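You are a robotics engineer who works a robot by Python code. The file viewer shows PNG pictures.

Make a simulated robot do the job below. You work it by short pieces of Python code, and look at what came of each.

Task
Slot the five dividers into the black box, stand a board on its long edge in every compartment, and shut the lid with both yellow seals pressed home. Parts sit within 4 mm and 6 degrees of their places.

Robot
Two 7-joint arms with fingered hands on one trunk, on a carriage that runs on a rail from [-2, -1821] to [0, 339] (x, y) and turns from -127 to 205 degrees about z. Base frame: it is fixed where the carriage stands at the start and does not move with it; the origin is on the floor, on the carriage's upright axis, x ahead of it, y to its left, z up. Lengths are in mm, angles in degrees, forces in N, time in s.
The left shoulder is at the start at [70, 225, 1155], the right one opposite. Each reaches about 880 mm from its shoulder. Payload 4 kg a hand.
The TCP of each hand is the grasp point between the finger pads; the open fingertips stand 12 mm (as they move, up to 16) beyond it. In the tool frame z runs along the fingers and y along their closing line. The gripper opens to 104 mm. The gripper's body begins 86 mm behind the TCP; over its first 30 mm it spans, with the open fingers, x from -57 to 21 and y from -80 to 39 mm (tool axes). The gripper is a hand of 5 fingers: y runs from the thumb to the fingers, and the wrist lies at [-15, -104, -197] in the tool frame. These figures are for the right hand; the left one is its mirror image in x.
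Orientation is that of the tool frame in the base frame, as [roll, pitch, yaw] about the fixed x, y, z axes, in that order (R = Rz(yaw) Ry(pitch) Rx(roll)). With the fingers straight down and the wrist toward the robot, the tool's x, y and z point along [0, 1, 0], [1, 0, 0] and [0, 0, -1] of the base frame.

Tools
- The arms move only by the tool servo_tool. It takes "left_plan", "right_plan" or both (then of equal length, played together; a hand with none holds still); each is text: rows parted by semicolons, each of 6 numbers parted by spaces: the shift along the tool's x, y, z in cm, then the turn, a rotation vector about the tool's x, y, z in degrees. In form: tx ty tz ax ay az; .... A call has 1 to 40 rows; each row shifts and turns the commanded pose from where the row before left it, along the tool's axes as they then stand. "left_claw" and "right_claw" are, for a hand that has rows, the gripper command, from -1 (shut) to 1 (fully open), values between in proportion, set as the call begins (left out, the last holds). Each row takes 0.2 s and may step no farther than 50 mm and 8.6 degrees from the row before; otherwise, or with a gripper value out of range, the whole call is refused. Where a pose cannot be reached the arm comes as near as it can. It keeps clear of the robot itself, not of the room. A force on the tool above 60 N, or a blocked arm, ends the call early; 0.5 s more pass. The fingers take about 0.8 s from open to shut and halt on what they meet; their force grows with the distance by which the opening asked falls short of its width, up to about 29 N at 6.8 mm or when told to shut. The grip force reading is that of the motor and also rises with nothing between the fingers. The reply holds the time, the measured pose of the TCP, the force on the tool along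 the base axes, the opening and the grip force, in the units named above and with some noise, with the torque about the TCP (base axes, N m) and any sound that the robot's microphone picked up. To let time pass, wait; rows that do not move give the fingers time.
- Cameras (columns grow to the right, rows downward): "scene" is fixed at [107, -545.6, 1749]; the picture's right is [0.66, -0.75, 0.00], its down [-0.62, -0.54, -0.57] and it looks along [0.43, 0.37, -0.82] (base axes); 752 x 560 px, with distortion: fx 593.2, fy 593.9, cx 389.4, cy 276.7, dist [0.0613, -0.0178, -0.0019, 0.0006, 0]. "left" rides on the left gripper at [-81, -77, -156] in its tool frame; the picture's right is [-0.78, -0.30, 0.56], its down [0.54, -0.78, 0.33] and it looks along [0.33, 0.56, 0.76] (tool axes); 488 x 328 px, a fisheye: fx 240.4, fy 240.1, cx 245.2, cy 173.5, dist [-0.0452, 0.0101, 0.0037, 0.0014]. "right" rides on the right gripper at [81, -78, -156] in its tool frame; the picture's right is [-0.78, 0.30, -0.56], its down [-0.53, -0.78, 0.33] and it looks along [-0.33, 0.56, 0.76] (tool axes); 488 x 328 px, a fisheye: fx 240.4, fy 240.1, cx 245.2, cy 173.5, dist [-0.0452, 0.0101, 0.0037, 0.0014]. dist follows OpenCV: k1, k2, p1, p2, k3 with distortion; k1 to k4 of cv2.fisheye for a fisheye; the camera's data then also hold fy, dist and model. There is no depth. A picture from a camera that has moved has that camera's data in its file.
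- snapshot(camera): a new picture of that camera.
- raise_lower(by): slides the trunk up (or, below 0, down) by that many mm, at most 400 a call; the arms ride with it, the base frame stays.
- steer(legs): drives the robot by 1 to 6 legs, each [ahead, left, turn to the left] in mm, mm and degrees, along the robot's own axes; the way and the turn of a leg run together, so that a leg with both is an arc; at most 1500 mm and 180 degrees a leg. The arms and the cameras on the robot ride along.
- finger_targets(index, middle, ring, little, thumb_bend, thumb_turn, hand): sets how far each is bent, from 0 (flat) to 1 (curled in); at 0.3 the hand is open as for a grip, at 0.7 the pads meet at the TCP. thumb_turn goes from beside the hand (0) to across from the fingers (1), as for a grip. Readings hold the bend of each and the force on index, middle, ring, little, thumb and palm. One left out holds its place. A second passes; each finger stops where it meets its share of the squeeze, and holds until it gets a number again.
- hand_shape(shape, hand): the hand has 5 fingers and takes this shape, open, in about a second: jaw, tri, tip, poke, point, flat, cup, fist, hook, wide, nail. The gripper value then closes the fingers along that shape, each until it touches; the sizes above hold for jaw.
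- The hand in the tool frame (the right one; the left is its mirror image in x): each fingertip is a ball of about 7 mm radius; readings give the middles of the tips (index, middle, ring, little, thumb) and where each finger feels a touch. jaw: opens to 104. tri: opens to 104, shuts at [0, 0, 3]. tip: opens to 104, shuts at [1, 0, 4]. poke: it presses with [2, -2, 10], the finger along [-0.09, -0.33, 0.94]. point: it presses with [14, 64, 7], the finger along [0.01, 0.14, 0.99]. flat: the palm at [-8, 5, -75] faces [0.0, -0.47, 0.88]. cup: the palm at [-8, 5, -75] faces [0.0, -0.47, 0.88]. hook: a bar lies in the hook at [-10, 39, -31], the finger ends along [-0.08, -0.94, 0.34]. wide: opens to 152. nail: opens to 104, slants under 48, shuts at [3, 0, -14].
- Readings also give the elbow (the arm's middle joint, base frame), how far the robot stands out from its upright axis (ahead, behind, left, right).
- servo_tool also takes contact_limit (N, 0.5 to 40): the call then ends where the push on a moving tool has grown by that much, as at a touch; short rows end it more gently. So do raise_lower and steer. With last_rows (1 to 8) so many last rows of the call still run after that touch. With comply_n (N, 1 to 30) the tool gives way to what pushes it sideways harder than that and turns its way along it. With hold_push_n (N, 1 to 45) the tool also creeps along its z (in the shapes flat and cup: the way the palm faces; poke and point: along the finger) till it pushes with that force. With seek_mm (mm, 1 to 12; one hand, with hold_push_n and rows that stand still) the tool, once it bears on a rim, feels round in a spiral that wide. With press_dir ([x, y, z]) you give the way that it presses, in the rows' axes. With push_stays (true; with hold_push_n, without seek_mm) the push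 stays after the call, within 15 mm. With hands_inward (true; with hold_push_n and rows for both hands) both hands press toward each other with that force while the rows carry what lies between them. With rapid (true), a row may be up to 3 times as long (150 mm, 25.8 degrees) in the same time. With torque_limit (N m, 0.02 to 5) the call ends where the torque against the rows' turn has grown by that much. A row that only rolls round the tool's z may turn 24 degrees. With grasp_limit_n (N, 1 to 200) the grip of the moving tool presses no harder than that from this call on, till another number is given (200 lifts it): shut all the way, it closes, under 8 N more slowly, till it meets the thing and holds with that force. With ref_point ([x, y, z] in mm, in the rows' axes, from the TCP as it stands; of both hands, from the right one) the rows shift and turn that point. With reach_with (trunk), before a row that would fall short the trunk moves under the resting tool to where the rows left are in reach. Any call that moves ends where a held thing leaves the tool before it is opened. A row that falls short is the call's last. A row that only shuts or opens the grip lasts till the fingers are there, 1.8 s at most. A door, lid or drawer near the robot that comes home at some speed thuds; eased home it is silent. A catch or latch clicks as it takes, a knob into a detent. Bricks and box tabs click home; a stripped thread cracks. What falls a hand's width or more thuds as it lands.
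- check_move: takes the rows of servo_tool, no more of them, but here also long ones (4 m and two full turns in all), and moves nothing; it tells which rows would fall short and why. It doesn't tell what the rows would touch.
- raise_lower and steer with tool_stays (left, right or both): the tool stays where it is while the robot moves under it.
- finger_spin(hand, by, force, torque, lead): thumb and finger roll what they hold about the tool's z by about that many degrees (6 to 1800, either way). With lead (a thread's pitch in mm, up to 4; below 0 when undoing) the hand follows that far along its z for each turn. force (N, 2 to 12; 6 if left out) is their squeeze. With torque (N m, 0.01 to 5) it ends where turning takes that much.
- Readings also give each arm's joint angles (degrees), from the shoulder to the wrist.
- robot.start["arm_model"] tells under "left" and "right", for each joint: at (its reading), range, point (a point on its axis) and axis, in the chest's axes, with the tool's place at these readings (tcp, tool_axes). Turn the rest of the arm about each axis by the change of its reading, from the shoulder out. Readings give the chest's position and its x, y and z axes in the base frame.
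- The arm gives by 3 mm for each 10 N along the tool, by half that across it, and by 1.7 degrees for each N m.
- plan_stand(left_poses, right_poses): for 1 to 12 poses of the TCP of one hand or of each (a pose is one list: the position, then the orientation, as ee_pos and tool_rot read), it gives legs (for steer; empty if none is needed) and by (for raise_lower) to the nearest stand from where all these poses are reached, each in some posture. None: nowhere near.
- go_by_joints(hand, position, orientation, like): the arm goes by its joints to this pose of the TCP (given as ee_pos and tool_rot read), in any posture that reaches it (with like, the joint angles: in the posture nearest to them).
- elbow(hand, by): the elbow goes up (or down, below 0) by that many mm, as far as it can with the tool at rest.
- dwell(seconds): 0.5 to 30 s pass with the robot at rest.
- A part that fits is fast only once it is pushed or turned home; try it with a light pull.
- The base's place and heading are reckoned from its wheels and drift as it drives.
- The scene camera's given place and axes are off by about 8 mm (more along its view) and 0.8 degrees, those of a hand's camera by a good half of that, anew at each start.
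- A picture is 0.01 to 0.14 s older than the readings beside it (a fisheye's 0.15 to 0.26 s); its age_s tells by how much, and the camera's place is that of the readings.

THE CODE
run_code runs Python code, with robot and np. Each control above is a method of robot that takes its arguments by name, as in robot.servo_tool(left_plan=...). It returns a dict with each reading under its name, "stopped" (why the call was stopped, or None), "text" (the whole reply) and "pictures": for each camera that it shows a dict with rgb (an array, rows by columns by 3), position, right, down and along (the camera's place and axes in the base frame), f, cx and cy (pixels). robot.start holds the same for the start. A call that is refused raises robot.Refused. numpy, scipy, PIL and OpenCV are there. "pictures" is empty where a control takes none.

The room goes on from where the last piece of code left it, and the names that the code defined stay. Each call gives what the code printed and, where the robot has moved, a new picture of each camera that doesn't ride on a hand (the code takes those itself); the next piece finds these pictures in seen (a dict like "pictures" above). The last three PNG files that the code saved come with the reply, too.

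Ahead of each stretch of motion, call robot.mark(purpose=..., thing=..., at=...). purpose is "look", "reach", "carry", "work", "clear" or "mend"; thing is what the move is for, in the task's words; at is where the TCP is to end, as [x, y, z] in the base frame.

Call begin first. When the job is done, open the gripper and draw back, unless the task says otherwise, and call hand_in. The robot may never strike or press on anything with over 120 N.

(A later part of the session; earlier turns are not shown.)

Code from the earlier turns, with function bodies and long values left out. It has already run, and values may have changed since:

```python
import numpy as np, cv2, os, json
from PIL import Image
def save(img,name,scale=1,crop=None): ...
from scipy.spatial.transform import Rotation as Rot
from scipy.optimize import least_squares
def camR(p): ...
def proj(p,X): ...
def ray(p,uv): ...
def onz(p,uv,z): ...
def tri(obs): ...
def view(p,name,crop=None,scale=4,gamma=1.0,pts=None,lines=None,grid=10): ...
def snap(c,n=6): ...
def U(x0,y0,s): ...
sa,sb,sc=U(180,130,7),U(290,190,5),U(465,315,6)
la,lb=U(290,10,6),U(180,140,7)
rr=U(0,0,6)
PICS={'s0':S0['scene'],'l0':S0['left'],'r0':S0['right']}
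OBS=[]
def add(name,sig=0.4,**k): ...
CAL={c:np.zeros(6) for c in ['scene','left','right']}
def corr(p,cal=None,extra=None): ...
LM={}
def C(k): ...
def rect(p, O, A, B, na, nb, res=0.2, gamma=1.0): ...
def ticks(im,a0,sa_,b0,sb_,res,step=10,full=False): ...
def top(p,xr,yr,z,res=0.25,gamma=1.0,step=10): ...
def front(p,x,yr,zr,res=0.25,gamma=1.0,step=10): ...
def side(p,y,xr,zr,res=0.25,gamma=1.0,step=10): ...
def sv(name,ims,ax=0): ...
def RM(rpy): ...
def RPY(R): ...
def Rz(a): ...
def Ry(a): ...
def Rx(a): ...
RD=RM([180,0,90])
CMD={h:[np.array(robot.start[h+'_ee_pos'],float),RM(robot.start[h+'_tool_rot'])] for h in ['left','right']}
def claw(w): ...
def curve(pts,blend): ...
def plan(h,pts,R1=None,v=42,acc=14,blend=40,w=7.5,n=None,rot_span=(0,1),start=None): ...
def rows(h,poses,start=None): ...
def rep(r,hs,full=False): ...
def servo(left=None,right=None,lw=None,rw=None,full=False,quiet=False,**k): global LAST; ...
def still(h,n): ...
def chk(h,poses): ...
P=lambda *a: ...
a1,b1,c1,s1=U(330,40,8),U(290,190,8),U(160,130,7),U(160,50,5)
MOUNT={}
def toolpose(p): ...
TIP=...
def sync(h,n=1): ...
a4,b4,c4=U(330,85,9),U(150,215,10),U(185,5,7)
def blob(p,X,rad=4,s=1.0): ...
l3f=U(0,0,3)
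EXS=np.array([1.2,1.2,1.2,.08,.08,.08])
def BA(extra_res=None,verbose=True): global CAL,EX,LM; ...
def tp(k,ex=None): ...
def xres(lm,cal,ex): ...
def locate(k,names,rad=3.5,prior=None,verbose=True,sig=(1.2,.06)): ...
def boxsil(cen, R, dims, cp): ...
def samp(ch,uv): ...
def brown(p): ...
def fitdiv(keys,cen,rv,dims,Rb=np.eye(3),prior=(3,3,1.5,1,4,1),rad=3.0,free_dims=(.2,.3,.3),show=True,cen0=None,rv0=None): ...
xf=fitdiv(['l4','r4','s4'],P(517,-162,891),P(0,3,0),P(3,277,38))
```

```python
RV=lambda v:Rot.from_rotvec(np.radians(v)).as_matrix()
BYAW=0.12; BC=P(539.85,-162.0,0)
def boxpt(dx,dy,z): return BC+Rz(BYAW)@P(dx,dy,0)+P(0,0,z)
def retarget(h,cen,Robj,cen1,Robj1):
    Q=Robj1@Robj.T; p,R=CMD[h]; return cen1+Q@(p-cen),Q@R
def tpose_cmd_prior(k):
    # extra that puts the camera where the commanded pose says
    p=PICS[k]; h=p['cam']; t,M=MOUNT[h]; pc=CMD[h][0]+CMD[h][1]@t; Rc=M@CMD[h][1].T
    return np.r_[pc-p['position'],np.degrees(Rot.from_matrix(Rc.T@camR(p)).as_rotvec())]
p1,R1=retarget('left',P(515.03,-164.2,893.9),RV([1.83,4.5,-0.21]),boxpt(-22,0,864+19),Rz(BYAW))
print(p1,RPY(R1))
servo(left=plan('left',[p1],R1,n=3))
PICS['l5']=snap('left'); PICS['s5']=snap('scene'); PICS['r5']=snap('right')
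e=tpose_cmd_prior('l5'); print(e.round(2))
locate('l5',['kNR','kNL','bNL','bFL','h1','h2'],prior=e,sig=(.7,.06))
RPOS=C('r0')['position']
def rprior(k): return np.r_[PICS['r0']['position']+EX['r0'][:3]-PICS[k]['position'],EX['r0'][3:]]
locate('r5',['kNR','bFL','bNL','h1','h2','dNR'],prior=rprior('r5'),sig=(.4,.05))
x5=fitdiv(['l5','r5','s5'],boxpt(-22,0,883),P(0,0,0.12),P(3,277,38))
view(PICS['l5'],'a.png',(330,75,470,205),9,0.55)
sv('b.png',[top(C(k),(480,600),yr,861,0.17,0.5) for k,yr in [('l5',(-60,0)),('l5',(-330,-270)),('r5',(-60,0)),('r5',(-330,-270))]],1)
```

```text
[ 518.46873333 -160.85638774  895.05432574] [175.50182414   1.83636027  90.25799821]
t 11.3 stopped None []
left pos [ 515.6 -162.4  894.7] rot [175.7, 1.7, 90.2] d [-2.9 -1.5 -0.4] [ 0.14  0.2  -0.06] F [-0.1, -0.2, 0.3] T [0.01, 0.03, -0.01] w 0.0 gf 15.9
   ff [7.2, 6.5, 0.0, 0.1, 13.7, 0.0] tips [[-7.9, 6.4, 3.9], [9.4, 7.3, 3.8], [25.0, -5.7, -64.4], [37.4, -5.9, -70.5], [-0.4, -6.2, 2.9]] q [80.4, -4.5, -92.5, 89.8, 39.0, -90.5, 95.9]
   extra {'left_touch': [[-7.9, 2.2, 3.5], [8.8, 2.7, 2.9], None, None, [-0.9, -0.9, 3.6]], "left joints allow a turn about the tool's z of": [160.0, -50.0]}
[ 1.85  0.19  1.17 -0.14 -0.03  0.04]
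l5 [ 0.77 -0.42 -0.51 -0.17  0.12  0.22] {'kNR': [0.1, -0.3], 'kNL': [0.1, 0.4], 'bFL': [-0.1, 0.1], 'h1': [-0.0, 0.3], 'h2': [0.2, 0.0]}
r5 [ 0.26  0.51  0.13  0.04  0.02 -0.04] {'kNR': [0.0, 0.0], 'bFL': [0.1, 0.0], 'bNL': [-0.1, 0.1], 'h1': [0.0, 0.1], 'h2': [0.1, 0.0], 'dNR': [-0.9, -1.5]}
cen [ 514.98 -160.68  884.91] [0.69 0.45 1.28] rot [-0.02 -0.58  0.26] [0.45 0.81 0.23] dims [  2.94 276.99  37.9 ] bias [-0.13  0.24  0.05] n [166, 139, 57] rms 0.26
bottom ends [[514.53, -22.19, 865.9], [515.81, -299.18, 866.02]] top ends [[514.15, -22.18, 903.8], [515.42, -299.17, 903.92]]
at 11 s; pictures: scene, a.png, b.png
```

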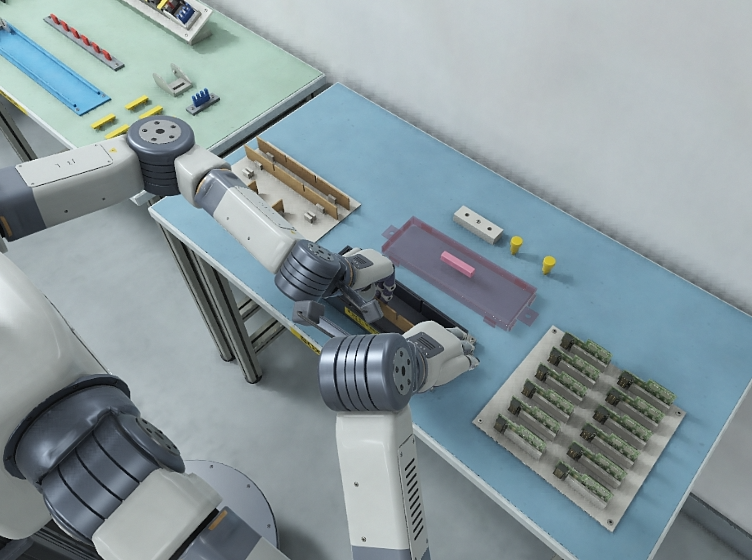

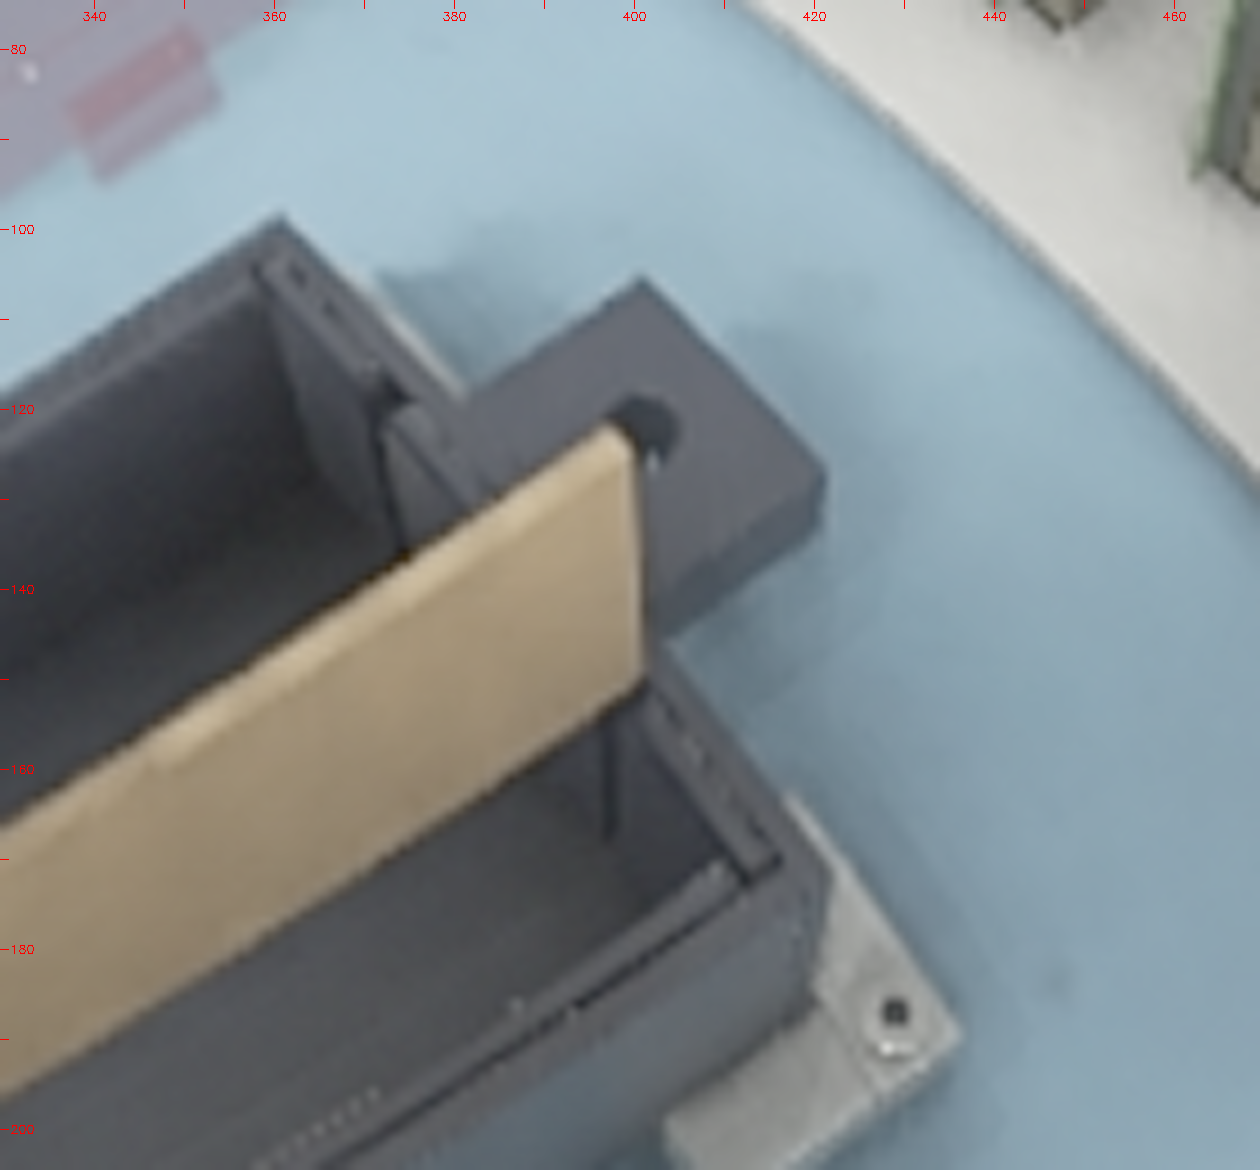

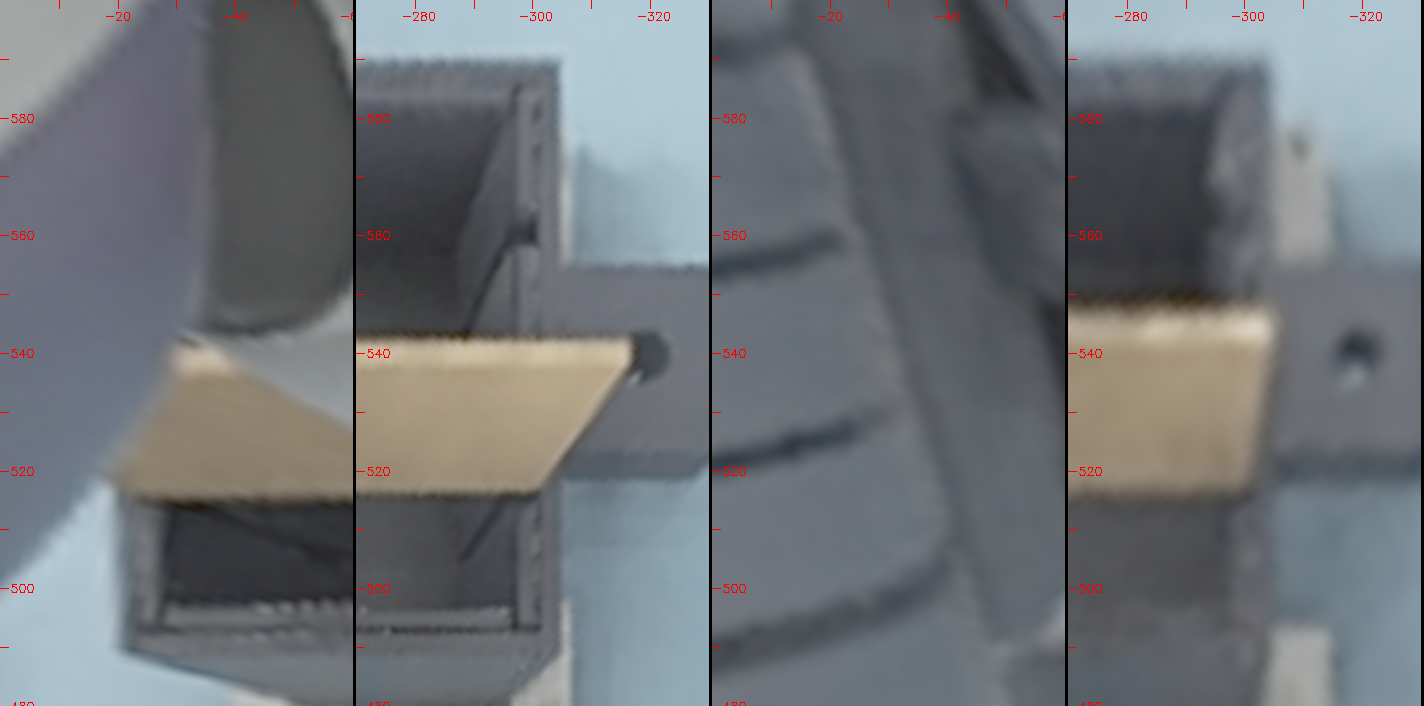

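```python
def patch(q,X,half,res=0.25):
    a=np.arange(-half,half+res/2,res); G=X+np.stack(np.broadcast_arrays(a[:,None],a[None,:],0*a[:,None]),-1)
    uv=proj(q,G.reshape(-1,3)).reshape(len(a),len(a),2).astype(np.float32)
    H,W=q['rgb'].shape[:2]
    if uv[...,0].min()<-3 or uv[...,1].min()<-3 or uv[...,0].max()>W+2 or uv[...,1].max()>H+2: return None
    return cv2.remap(q['rgb'].astype(np.float32).mean(2),uv[...,0],uv[...,1],cv2.INTER_CUBIC,borderMode=cv2.BORDER_REPLICATE)
def match(qr,qn,X,half=6,rad=4,res=0.25):
    A=patch(qr,X,half,res); B=patch(qn,X,half+rad,res)
    if A is None or B is None or A.std()<3: return None
    m=cv2.matchTemplate(B,A,cv2.TM_CCOEFF_NORMED); i,j=np.unravel_index(m.argmax(),m.shape)
    if min(i,j)<1 or max(i,j)>m.shape[0]-2: return None
    di=.5*(m[i-1,j]-m[i+1,j])/(m[i-1,j]-2*m[i,j]+m[i+1,j]); dj=.5*(m[i,j-1]-m[i,j+1])/(m[i,j-1]-2*m[i,j]+m[i,j+1])
    return proj(qn,X+P((i+di)*res-rad,(j+dj)*res-rad,0))[0],m[i,j]
def loc(k,refs,names,prior=None,sig=(1.0,.035),minsc=.85,verbose=True):
    p=PICS[k]
    if prior is None:
        prior=np.zeros(6); prior[:3]=.5*(p['ee']-toolpose(p)[0])
    e=prior.copy()
    for it in range(2):
        q=corr(p,None,e); ob=[]
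        for n in names:
            ms=[match(C(r),q,LM[n],rad=5 if it==0 else 2.5) for r in refs]; ms=[m for m in ms if m is not None and m[1]>minsc]
            if ms: ob.append((n,)+max(ms,key=lambda m:m[1]))
        if not ob: break
        def f(x):
            return np.r_[((proj(corr(p,None,x),[LM[o[0]] for o in ob])-np.array([o[1] for o in ob]))/.2).ravel(),(x-prior)/np.repeat(sig,3)]
        s=least_squares(f,e,loss='cauchy',f_scale=1.5); e=s.x
    EX[k]=e
    if verbose and ob:
        sd=np.sqrt(np.diag(np.linalg.inv(s.jac.T@s.jac)))
        print(k,e.round(2),sd[:3].round(2),{o[0]:(s.fun[2*i:2*i+2]*.2).round(1).tolist() for i,o in enumerate(ob)})
    t,R=tp(k)
    if verbose: print('  true tcp',t.round(2),'vs cmd',(t-CMD[p['cam']][0]).round(2),np.degrees(Rot.from_matrix(R@CMD[p['cam']][1].T).as_rotvec()).round(2))
    return t,R
LM['earRc2']=onz(C('l4'),a4(783,381),861.6)[0]
LM['gFR']=P(585,-207.8,860.8); LM['gFL']=P(585,-116,860.8)
LM['kNRc']=onz(C('l4'),a4(910,920),828)[0]
BOXN=['kNR','kNL','bNL','bFL','h1','h2','boxFR','earRc','earRc2','boxNL','bcNL','bcFL','seal1','seal2','gFR','gFL','dcNR','earR','earL','boxFL','kFL','kFR','dNR']
loc('l5',['l4'],BOXN); loc('r5',['r0'],BOXN); loc('r4',['r0'],BOXN)
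x5=fitdiv(['l5','r5','s5'],boxpt(-22,0,883),P(0,0,0.12),P(3,277,38))
x4=fitdiv(['l4','r4','s4'],xf[:3],xf[3:6],P(3,277,38),show=False)
for k,x in [('l4',x4),('l5',x5)]:
    t,R=tp(k); print('in hand',(R.T@(x[:3]-t)).round(2),np.degrees(Rot.from_matrix(RD@R.T@RV(x[3:6])).as_rotvec()).round(2))
sv('b.png',[top(C(k),(480,600),yr,861,0.17,0.5) for k,yr in [('l5',(-60,0)),('l5',(-330,-270)),('l4',(-60,0)),('l4',(-330,-270))]],1)
```

```text
l5 [ 1.31 -0.3  -0.14 -0.19  0.21  0.29] [0.24 0.38 0.27] {'kNR': [-0.1, 0.1], 'kNL': [0.0, -0.1], 'bFL': [0.0, -0.1], 'h1': [0.1, 0.0], 'h2': [0.1, 0.1], 'boxFR': [-0.0, 0.0], 'earRc': [0.0, -0.1], 'earRc2': [-0.1, -0.2], 'boxNL': [-0.0, -0.1], 'bcFL': [0.1, -0.0], 'gFR': [0.0, 0.1], 'dcNR': [0.2, 0.2], 'earL': [-0.3, 0.8]}
  true tcp [ 516.94 -161.1   893.3 ] vs cmd [-1.53 -0.24 -1.75] [-0.05  0.24  0.26]
r5 [ 0.41  0.45 -0.12  0.01 -0.   -0.01] [0.38 0.32 0.53] {'kNR': [-0.0, -0.1], 'bNL': [-0.1, 0.1], 'bFL': [0.0, 0.0], 'h1': [-0.0, -0.1], 'h2': [0.1, 0.0], 'boxFR': [0.2, -0.0], 'earRc': [-0.3, -0.1], 'earRc2': [0.1, 0.0], 'bcNL': [-0.5, -1.1], 'bcFL': [-0.0, 0.1], 'earR': [0.1, 0.0], 'kFR': [0.0, 0.0]}
  true tcp [ 382.69 -353.29 1058.95] vs cmd [0.09 0.01 1.25] [ 0.03  0.   -0.02]
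r4 [ 0.37  0.2  -0.55  0.01  0.01 -0.02] [0.29 0.33 0.33] {'kNL': [0.1, -0.0], 'bNL': [-0.1, 0.0], 'bFL': [0.0, 0.2], 'h1': [-0.1, -0.0], 'h2': [0.2, 0.1], 'boxFR': [0.1, 0.1], 'earRc': [-0.2, -0.1], 'earRc2': [0.0, -0.0], 'boxNL': [-0.1, 0.0], 'bcNL': [-0.7, -0.1], 'bcFL': [-0.0, 0.1], 'dcNR': [0.0, -0.1], 'earR': [0.3, -0.1], 'kFR': [0.0, 0.0], 'dNR': [-0.1, -0.0]}
  true tcp [ 382.62 -353.46 1058.76] vs cmd [ 0.02 -0.16  1.06] [-0.01  0.01 -0.02]
cen [ 515.51 -160.94  884.36] [0.64 0.44 1.2 ] rot [ 0.12 -0.29  0.42] [0.44 0.8  0.23] dims [  2.94 277.    37.95] bias [-0.13  0.23 -0.02] n [163, 139, 58] rms 0.2
bottom ends [[514.58, -22.41, 865.66], [516.63, -299.4, 865.1]] top ends [[514.39, -22.49, 903.61], [516.44, -299.48, 903.06]]
cen [ 514.27 -163.95  895.57] [0.3  0.41 0.61] rot [ 1.8   4.9  -0.19] [0.29 0.89 0.16] dims [  2.96 277.    38.  ] bias [-0.49  0.    0.03] n [182, 210, 57] rms 0.15
bottom ends [[513.31, -24.92, 880.98], [512.0, -301.78, 872.32]] top ends [[516.55, -26.12, 918.82], [515.24, -302.98, 910.16]]
in hand [-0.12 -1.66 10.01] [ 1.82  4.95 -0.22]
in hand [ 0.46 -2.08  8.8 ] [ 2.    3.96 -0.18]
at 11 s; pictures: b.png
```

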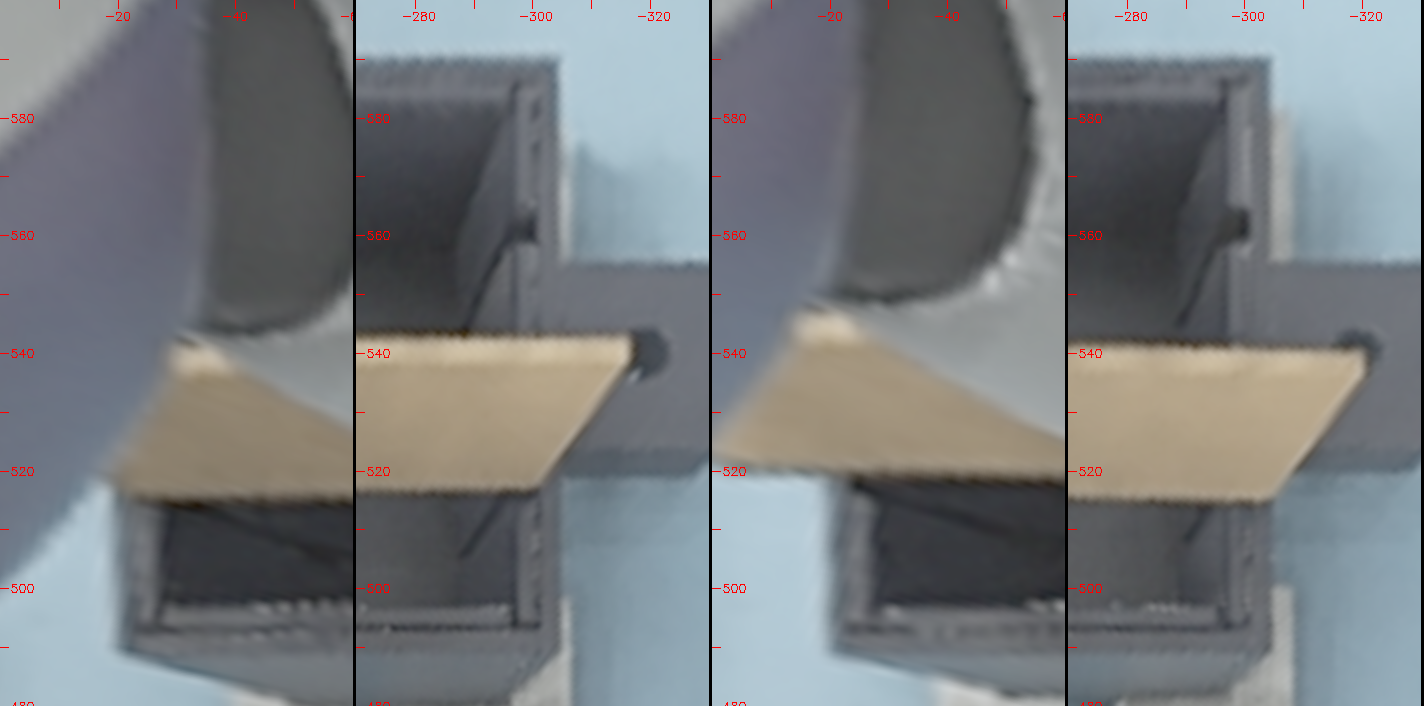

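```python
PICS['l6']=snap('left'); PICS['s6']=snap('scene'); PICS['r6']=snap('right')
print(PICS['l6']['position'],PICS['l5']['position'],PICS['l6']['along'],PICS['l5']['along'],PICS['l6']['age_s'])
loc('l5',['l4'],BOXN,sig=(1.5,.3)); loc('l6',['l4'],BOXN,sig=(1.5,.3)); loc('r6',['r0'],BOXN)
x6=fitdiv(['l6','r6','s6'],boxpt(-22,0,883),P(0,0,0.12),P(3,277,38))
x6b=fitdiv(['r6','s6'],x6[:3],x6[3:6],P(3,277,38),show=False,prior=(5,5,1,.3,1,2))
print(np.abs(PICS['l6']['rgb'].astype(float)-PICS['l5']['rgb']).mean())
```

```text
[ 428.5 -238.  1045.5] [ 428.5 -238.  1045.5] [ 0.6119  0.3154 -0.7253] [ 0.6119  0.3154 -0.7253] 0.187
l5 [ 1.45 -0.06  0.04 -0.24  0.26  0.28] [0.22 0.38 0.26] {'kNR': [-0.1, 0.1], 'kNL': [0.0, -0.1], 'bFL': [-0.0, -0.0], 'h1': [0.0, -0.0], 'h2': [0.1, 0.1], 'boxFR': [0.0, 0.0], 'earRc': [0.0, -0.0], 'earRc2': [-0.0, -0.2], 'boxNL': [-0.0, -0.1], 'bcFL': [0.1, 0.0], 'gFR': [0.1, 0.0], 'dcNR': [0.2, 0.1], 'earL': [-0.3, 0.7]}
  true tcp [ 516.95 -161.    893.34] vs cmd [-1.51 -0.15 -1.71] [-0.1   0.29  0.25]
l6 [ 1.47 -0.04 -0.01 -0.25  0.26  0.28] [0.22 0.38 0.26] {'kNR': [-0.1, 0.1], 'kNL': [-0.0, -0.1], 'bFL': [-0.0, -0.0], 'h1': [-0.0, -0.0], 'h2': [0.0, 0.1], 'boxFR': [0.0, 0.0], 'earRc': [0.0, -0.0], 'earRc2': [-0.0, -0.2], 'boxNL': [-0.1, -0.0], 'bcFL': [0.1, 0.0], 'gFR': [0.0, 0.0], 'dcNR': [0.1, 0.2]}
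  true tcp [ 516.99 -161.    893.28] vs cmd [-1.48 -0.15 -1.77] [-0.11  0.29  0.24]
r6 [ 0.41  0.45 -0.12  0.01 -0.   -0.01] [0.38 0.32 0.53] {'kNR': [-0.0, -0.1], 'bNL': [-0.1, 0.1], 'bFL': [0.0, -0.0], 'h1': [-0.0, -0.1], 'h2': [0.1, 0.0], 'boxFR': [0.2, -0.0], 'earRc': [-0.3, -0.1], 'earRc2': [0.1, 0.0], 'bcNL': [-0.5, -1.1], 'bcFL': [-0.1, 0.1], 'earR': [0.1, 0.0], 'kFR': [0.0, 0.0]}
  true tcp [ 382.69 -353.3  1058.94] vs cmd [0.09 0.   1.24] [ 0.03  0.   -0.02]
cen [ 515.46 -161.23  884.55] [0.72 0.49 1.34] rot [0.23 0.36 0.48] [0.48 1.07 0.26] dims [  2.92 277.    37.94] bias [-0.37  0.15 -0.12] n [158, 136, 56] rms 0.2
bottom ends [[514.18, -22.66, 866.14], [516.5, -299.64, 865.02]] top ends [[514.42, -22.81, 904.08], [516.74, -299.79, 902.96]]
cen [ 515.1  -161.63  885.39] [0.72 0.4  1.25] rot [0.17 0.26 0.49] [0.3  0.87 0.22] dims [  3.   277.    38.01] bias [ 0.1  -0.15] n [138, 56] rms 0.16
bottom ends [[513.82, -23.08, 866.81], [516.21, -300.07, 865.96]] top ends [[513.99, -23.19, 904.82], [516.38, -300.18, 903.97]]
4.218279354924697
at 11 s; pictures: none, as the robot has not moved
```

```python
def crop(k,c,s,g=.6):
    x0,y0,x1,y1=c; im=cv2.resize(PICS[k]['rgb'][y0:y1,x0:x1].astype(np.float32),None,fx=s,fy=s,interpolation=cv2.INTER_CUBIC)
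    im=(np.clip(im/255,0,1)**g*255).astype(np.uint8).copy()
    for u in range((x0//10+1)*10,x1,10): cv2.line(im,(int((u-x0+.5)*s),0),(int((u-x0+.5)*s),10),(255,0,0),1); cv2.putText(im,str(u),(int((u-x0+.5)*s)-12,22),0,.4,(255,0,0),1)
    for v in range((y0//10+1)*10,y1,10): cv2.line(im,(0,int((v-y0+.5)*s)),(10,int((v-y0+.5)*s)),(255,0,0),1); cv2.putText(im,str(v),(12,int((v-y0+.5)*s)+4),0,.4,(255,0,0),1)
    return im
sv('a.png',[np.concatenate([crop(k,c,10) for c in [(160,245,212,285),(280,180,320,220),(375,115,415,155)]],1) for k in ['l3','l4','l6']])
```

```text
at 11 s; pictures: a.png
```

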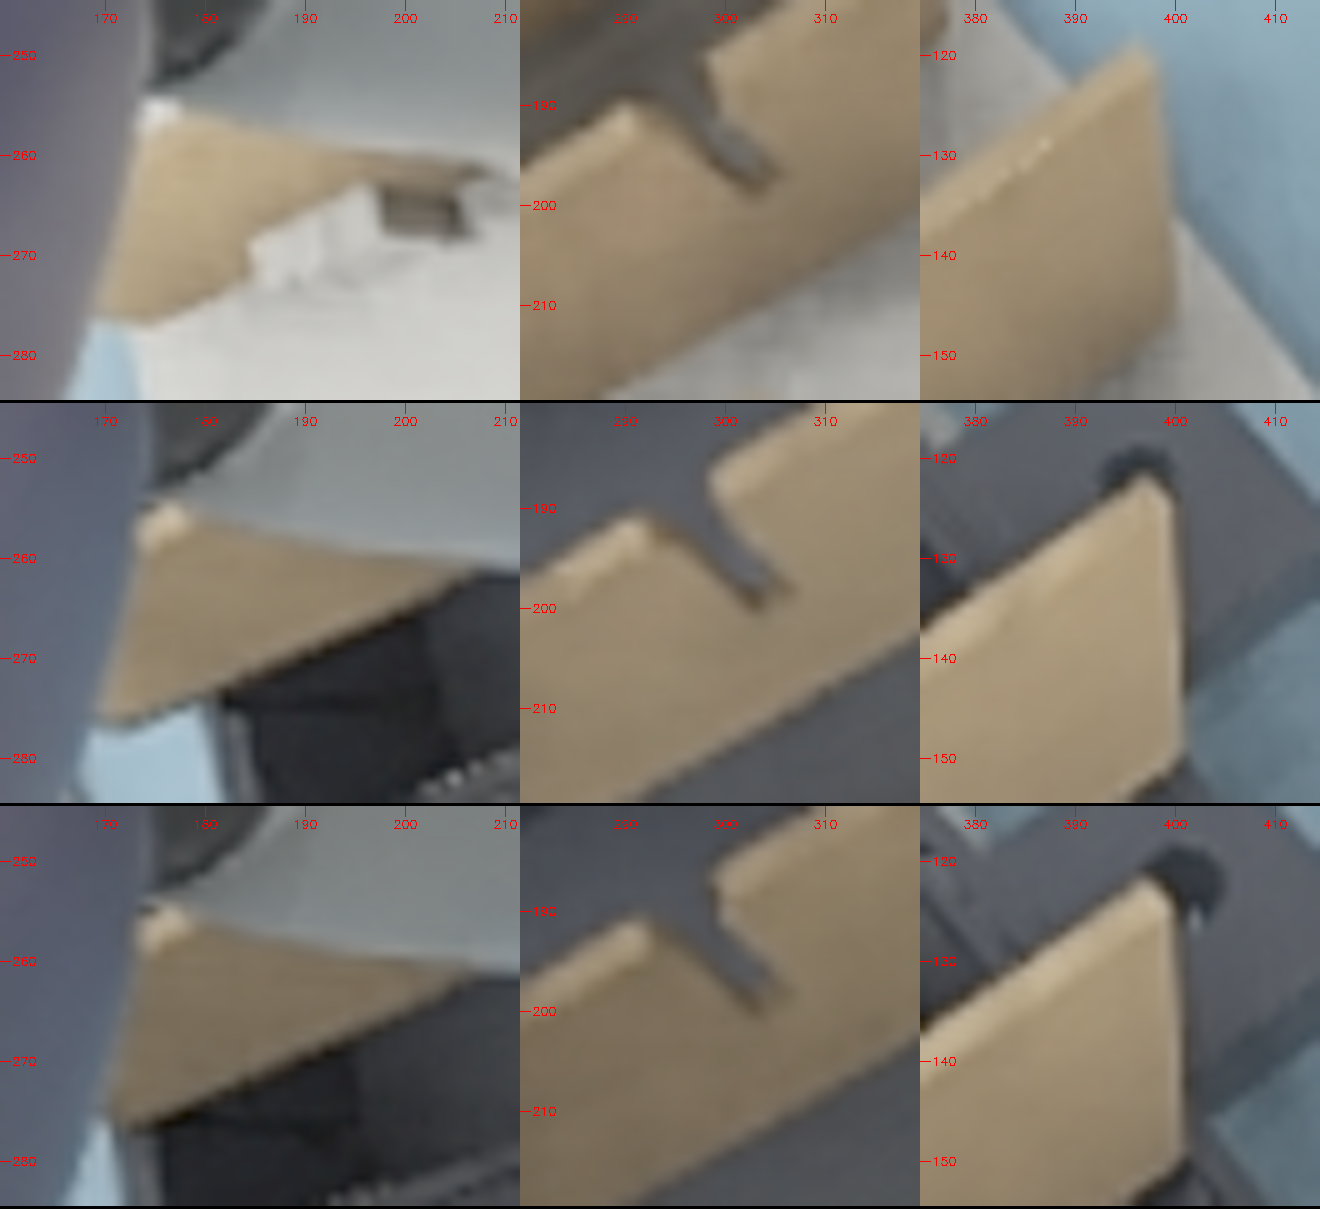

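```python
for k,bl,br,zs in [('l3',(173.5,277.2),(400.3,146),[822,824]),('l1',c1(272,1021),a1(517,990),[822,824]),('l6',(172,277),(401,149.5),[861,863,865])]:
    for z in zs:
        A=onz(C(k),bl,z)[0]; B=onz(C(k),br,z)[0]; print(k,z,A.round(2),B.round(2),np.linalg.norm(A-B).round(2))
sv('a.png',[front(C(k),608.2,(50,360),(810,870),0.22) for k in ['s1','l1']]+[front(C(k),643.6,(50,360),(810,870),0.22) for k in ['s4','s1','l1','l3']])
```

```text
l3 822 [610.04 349.09 822.  ] [609.44  64.8  822.  ] 284.29
l3 824 [609.27 346.78 824.  ] [608.68  65.4  824.  ] 281.38
l1 822 [608.53 343.92 822.  ] [609.75  64.34 822.  ] 279.58
l1 824 [607.87 342.05 824.  ] [609.08  64.79 824.  ] 277.26
l6 861 [515.42 -21.93 861.  ] [ 517.36 -300.98  861.  ] 279.06
l6 863 [514.52 -24.19 863.  ] [ 516.45 -300.31  863.  ] 276.13
l6 865 [513.63 -26.46 865.  ] [ 515.53 -299.65  865.  ] 273.2
at 11 s; pictures: a.png
```

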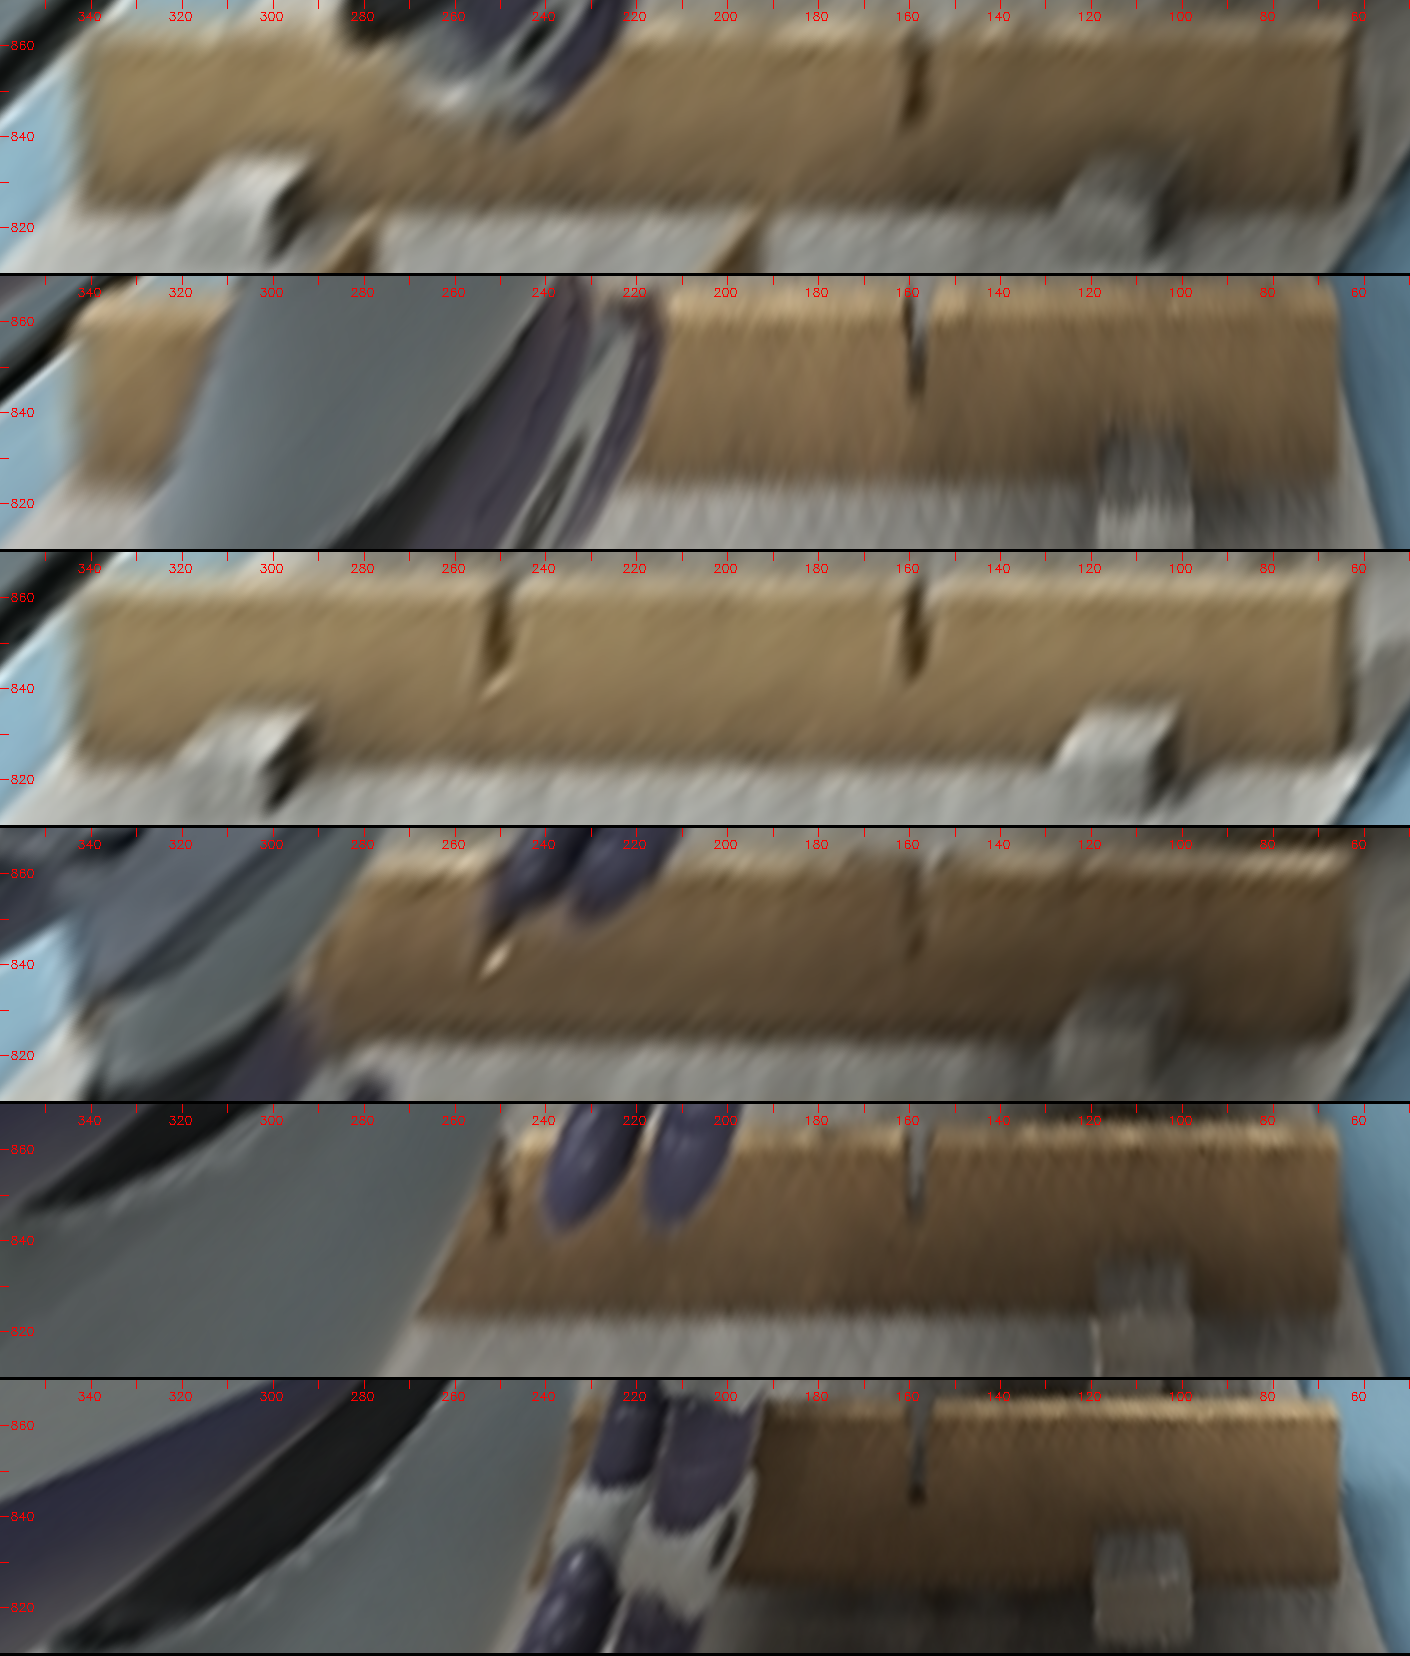

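```python
def rel(h,d=(0,0,0),rv=(0,0,0),about=None,base=None):
    p,R=CMD[h] if base is None else base; Q=RV(rv); c=p if about is None else np.array(about,float)
    return (c+Q@(p-c)+np.array(d,float),Q@R)
def line(a,d,n): return [(a[0]+np.array(d,float)*(i+1)/n,a[1]) for i in range(n)]
a=rel('left',(0.2,-0.3,0),(0,0,-0.3))
keep=line(a,(0,0,-7),3)
r=servo(left=[a]+keep,contact_limit=3)
PICS['l7']=snap('left'); PICS['s7']=snap('scene'); PICS['r7']=snap('right')
loc('l7',['l6','l4'],BOXN,sig=(1.5,.3)); loc('r7',['r0'],BOXN,verbose=False)
sv('a.png',[np.concatenate([crop(k,c,10,.5) for c in [(160,245,212,300),(375,115,425,170)]],1) for k in ['l6','l7']])
sv('b.png',[top(C(k),(480,600),yr,861,0.17,0.5) for k,yr in [('l7',(-60,0)),('l7',(-330,-270)),('r7',(-60,0)),('r7',(-330,-270))]],1)
```

```text
t 12.6 stopped stopped in row 4 (left hand): the force on the tool changed by as much as was asked; the commanded pose now lies on the row's line, as far along as the tool got []
left pos [ 515.7 -159.7  893.3] rot [175.7, 1.7, 90.2] d [-3.   1.5  5.2] [0.14 0.2  0.24] F [0.9, -0.3, 0.1] T [0.08, 0.0, 0.04] w 0.0 gf 15.2
   ff [7.4, 6.8, 0.0, 0.0, 14.0, 0.0] tips [[-8.3, 6.4, 4.4], [8.1, 7.3, 4.1], [27.0, -3.9, -64.5], [37.5, -5.9, -70.7], [-0.4, -6.2, 2.9]] q [80.2, -4.3, -92.5, 89.7, 38.9, -90.5, 95.6]
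   extra {'left_touch': [[-8.5, 0.8, 3.5], [8.1, 2.3, 3.7], None, None, [0.0, -1.0, 2.9]], "left joints allow a turn about the tool's z of": [160.0, -50.0], 'stopped in row 4 (left hand)': "the force on the tool changed by as much as was asked; the commanded pose now lies on the row's line, as far along as the tool got"}
l7 [ 0.92  0.23 -1.64 -0.05 -0.1   0.03] [0.22 0.38 0.25] {'kNR': [-0.0, 0.1], 'kNL': [0.1, -0.0], 'bFL': [-0.0, -0.1], 'h1': [-0.1, -0.1], 'h2': [0.1, 0.0], 'boxFR': [-0.0, -0.0], 'earRc': [-0.0, -0.1], 'earRc2': [-0.1, -0.0], 'boxNL': [0.0, -0.0], 'bcFL': [-0.1, 0.1], 'gFR': [0.1, -0.1], 'gFL': [-0.7, 1.6], 'dcNR': [-0.1, 0.0], 'boxFL': [0.1, 1.1], 'kFR': [0.5, 0.7]}
  true tcp [ 518.1  -160.39  891.86] vs cmd [ 2.4  -0.69 -1.44] [ 0.   -0.22 -0.02]
at 13 s; pictures: scene, a.png, b.png
```

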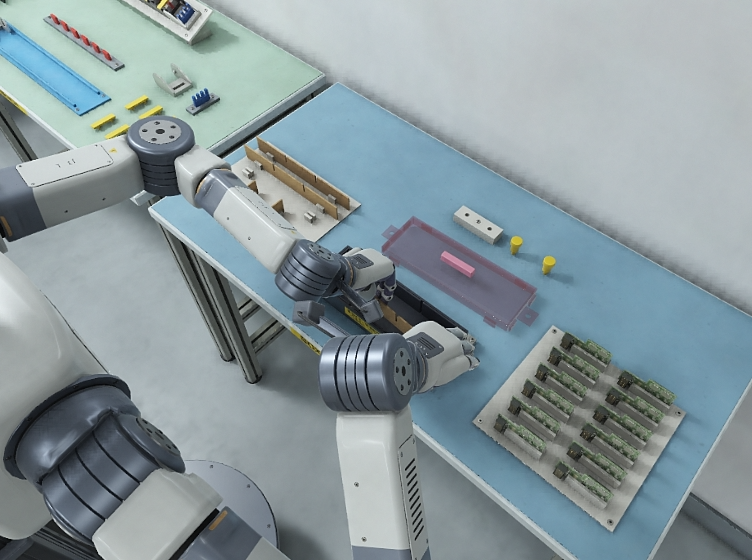

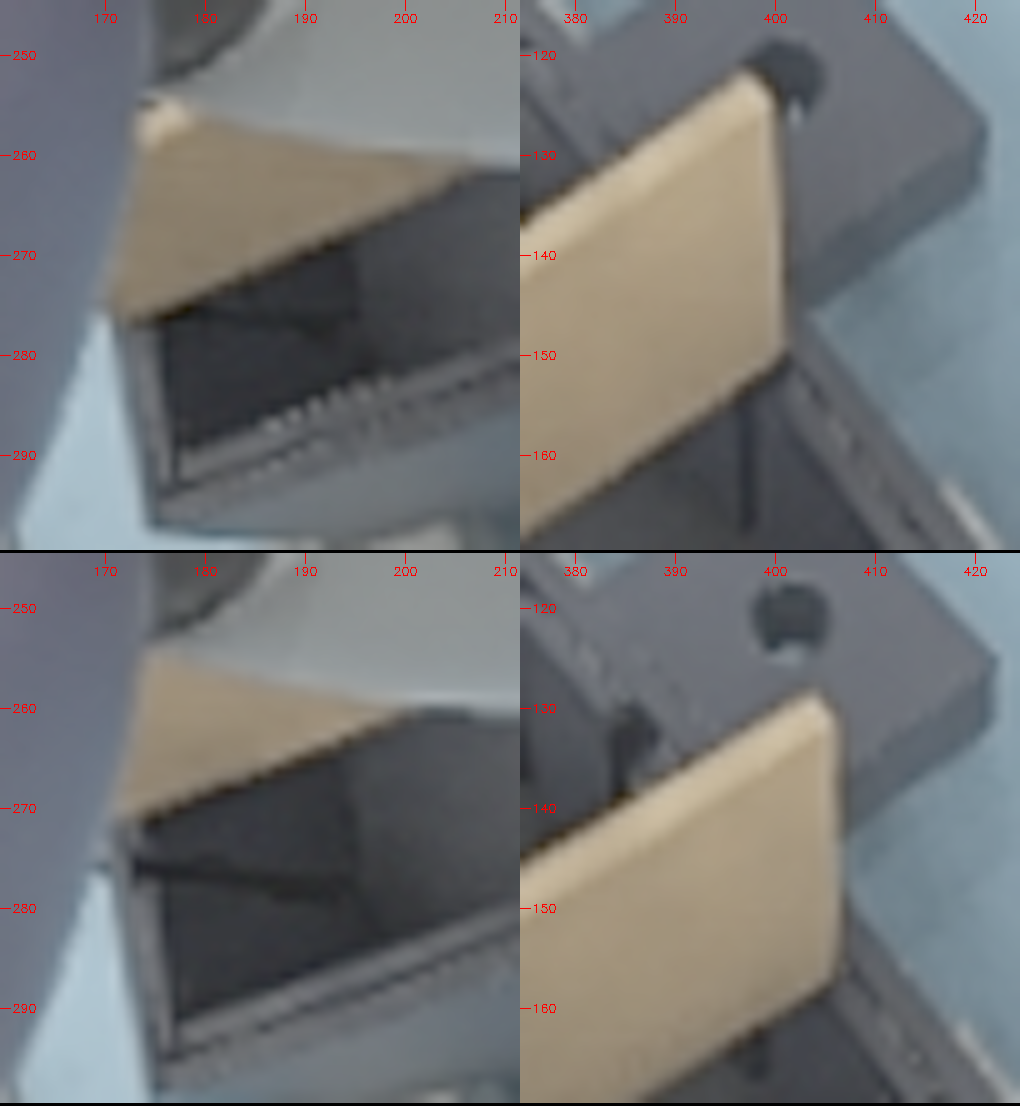

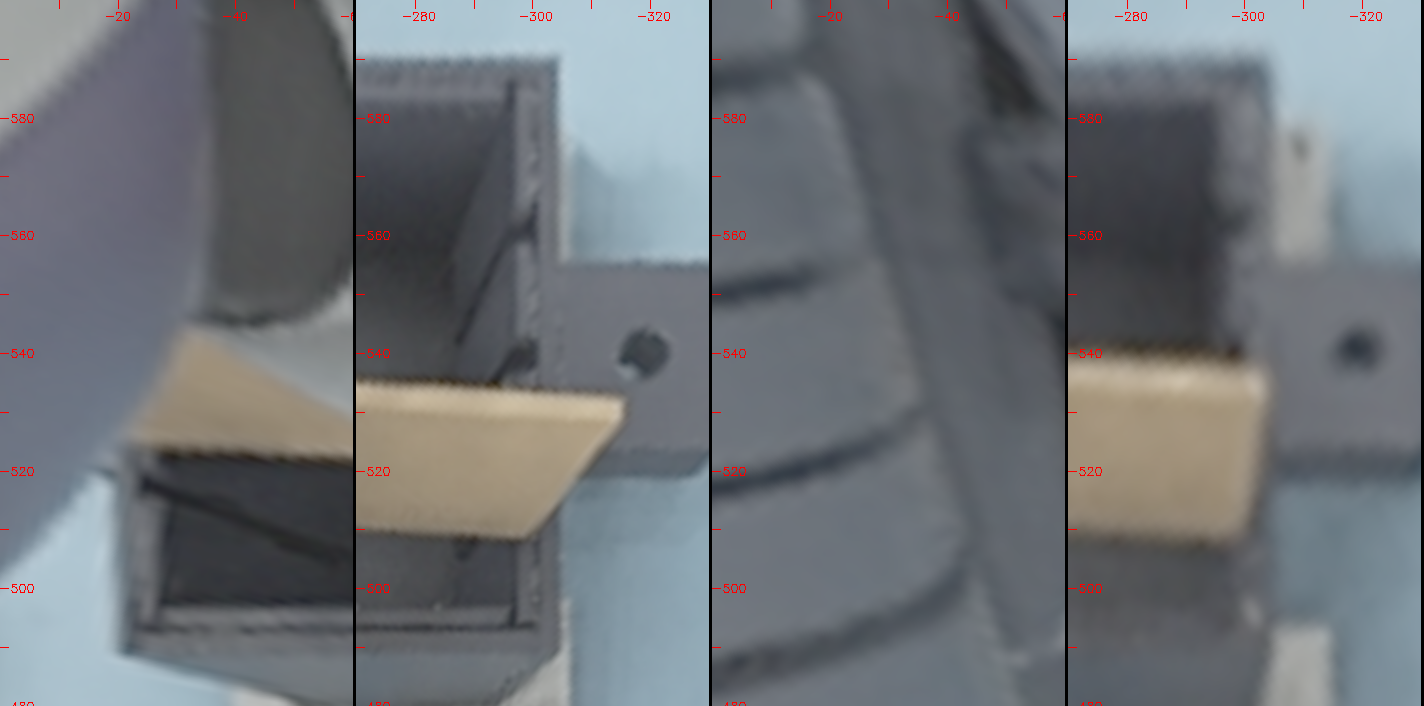

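```python
DL=P(3,278.3,38.2)
x7=fitdiv(['l7','r7','s7'],P(518,-160.5,880),P(0,0,-3.1),DL,prior=(3,3,.4,.2,4,2),rad=4,free_dims=(.1,.1,.1))
t,R=tp('l7'); print('in hand',(R.T@(x7[:3]-t)).round(2),np.degrees(Rot.from_matrix(RD@R.T@RV(x7[3:6])).as_rotvec()).round(2))
x7=fitdiv(['l7','r7','s7'],x7[:3],x7[3:6],DL,prior=(3,3,3,2,4,2),rad=2,free_dims=(.1,.1,.1))
Image.open('fit.png').save('a.png')
```

```text
cen [ 518.1  -160.72  880.16] [0.24 0.32 0.45] rot [-0.09  0.07 -3.28] [0.22 0.68 0.11] dims [  2.98 278.3   38.19] bias [-0.1   0.16 -0.04] n [170, 145, 58] rms 0.24
bottom ends [[526.04, -21.83, 860.84], [510.1, -299.67, 861.29]] top ends [[526.09, -21.77, 899.02], [510.15, -299.61, 899.47]]
in hand [ 0.02 -0.93 11.67] [ 1.47  4.64 -3.52]
cen [ 517.84 -160.52  880.68] [0.6  0.38 1.18] rot [-0.16  0.02 -3.32] [0.46 0.76 0.22] dims [  2.98 278.3   38.19] bias [-0.14  0.17 -0.04] n [170, 144, 59] rms 0.25
bottom ends [[525.88, -21.66, 861.2], [509.77, -299.49, 861.98]] top ends [[525.9, -21.56, 899.39], [509.79, -299.39, 900.17]]
at 13 s; pictures: none, as the robot has not moved
```

```python
robot.mark(purpose='mend',thing='first long divider',at=[518,-161,899])
t,R=tp('l7'); CMD['left']=[t,a[1]]
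cen=P(518.0,-160.7,880.1)
p1,R1=retarget('left',cen,RV([0,0,-3.29]),boxpt(-22,1.0,887.5),Rz(BYAW)@Rx(2.0))
ps=[rel('left',(0,0,3))]; ps+=plan('left',[p1],R1,n=3,start=ps[-1])
servo(left=ps)
def look(i,refs,sig=(1.5,.3)):
    PICS['l%d'%i]=snap('left'); PICS['s%d'%i]=snap('scene'); PICS['r%d'%i]=snap('right')
    loc('l%d'%i,refs,BOXN,sig=sig); loc('r%d'%i,['r0'],BOXN,verbose=False)
    return ['l%d'%i,'r%d'%i,'s%d'%i]
ks=look(8,['l7','l4'])
t,R=tp('l8'); c0=t+R@P(0,-.93,11.7); print(c0)
x8=fitdiv(ks,c0,P(2,0,0.12),DL,prior=(3,3,.5,.5,3,2),rad=4,free_dims=(.1,.1,.1))
sv('a.png',[np.concatenate([crop(k,c,10,.5) for c in [(160,245,212,300),(375,115,425,170)]],1) for k in ['l8']])
sv('b.png',[top(C(k),(480,600),yr,861,0.17,0.5) for k,yr in [('l8',(-60,0)),('l8',(-330,-270)),('r8',(-330,-270))]],1)
```

```text
t 13.9 stopped None []
left pos [ 517.2 -160.7  901.1] rot [175.4, -0.1, 93.2] d [-0.7  0.4  1.8] [-0.06  0.01 -0.17] F [-0.4, 0.6, -0.6] T [0.01, 0.01, 0.02] w 0.0 gf 15.2
   ff [7.5, 6.3, 0.0, 0.1, 13.8, 0.1] tips [[-8.3, 6.4, 4.4], [9.0, 6.8, 4.0], [27.0, -3.9, -64.5], [37.5, -5.9, -70.7], [-0.4, -6.2, 2.9]] q [81.0, -6.4, -91.9, 87.8, 39.8, -94.2, 96.5]
   extra {'left_touch': [[-9.0, 0.4, 3.4], [8.6, 1.8, 4.2], None, None, [-0.4, -0.8, 3.3]], "left joints allow a turn about the tool's z of": [160.0, -40.0]}
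l8 [ 1.55 -0.09 -1.84 -0.12 -0.06 -0.  ] [0.28 0.43 0.31] {'kNR': [0.1, 0.1], 'kNL': [0.0, -0.1], 'bFL': [0.1, 0.1], 'h1': [0.3, -0.4], 'h2': [-0.1, -0.0], 'boxFR': [0.1, -0.0], 'earRc': [0.0, 0.0], 'earRc2': [-0.2, -0.2], 'boxNL': [0.2, 0.1], 'bcFL': [-0.0, 0.1], 'gFR': [-0.0, 0.2], 'dcNR': [-0.1, -0.0], 'kFR': [-0.3, -0.4]}
  true tcp [ 517.55 -160.61  899.72] vs cmd [-0.38  0.53  0.46] [-0.15 -0.04 -0.2 ]
[ 517.57272866 -160.60506747  887.97845827]
cen [ 517.38 -160.59  888.26] [0.35 0.36 0.66] rot [-0.39 -0.33 -0.03] [0.39 0.7  0.19] dims [  2.98 278.3   38.19] bias [-0.11  0.11  0.04] n [175, 152, 50] rms 0.22
bottom ends [[517.56, -21.58, 868.21], [517.41, -299.87, 870.11]] top ends [[517.34, -21.31, 906.4], [517.19, -299.61, 908.3]]
at 14 s; pictures: scene, a.png, b.png
```

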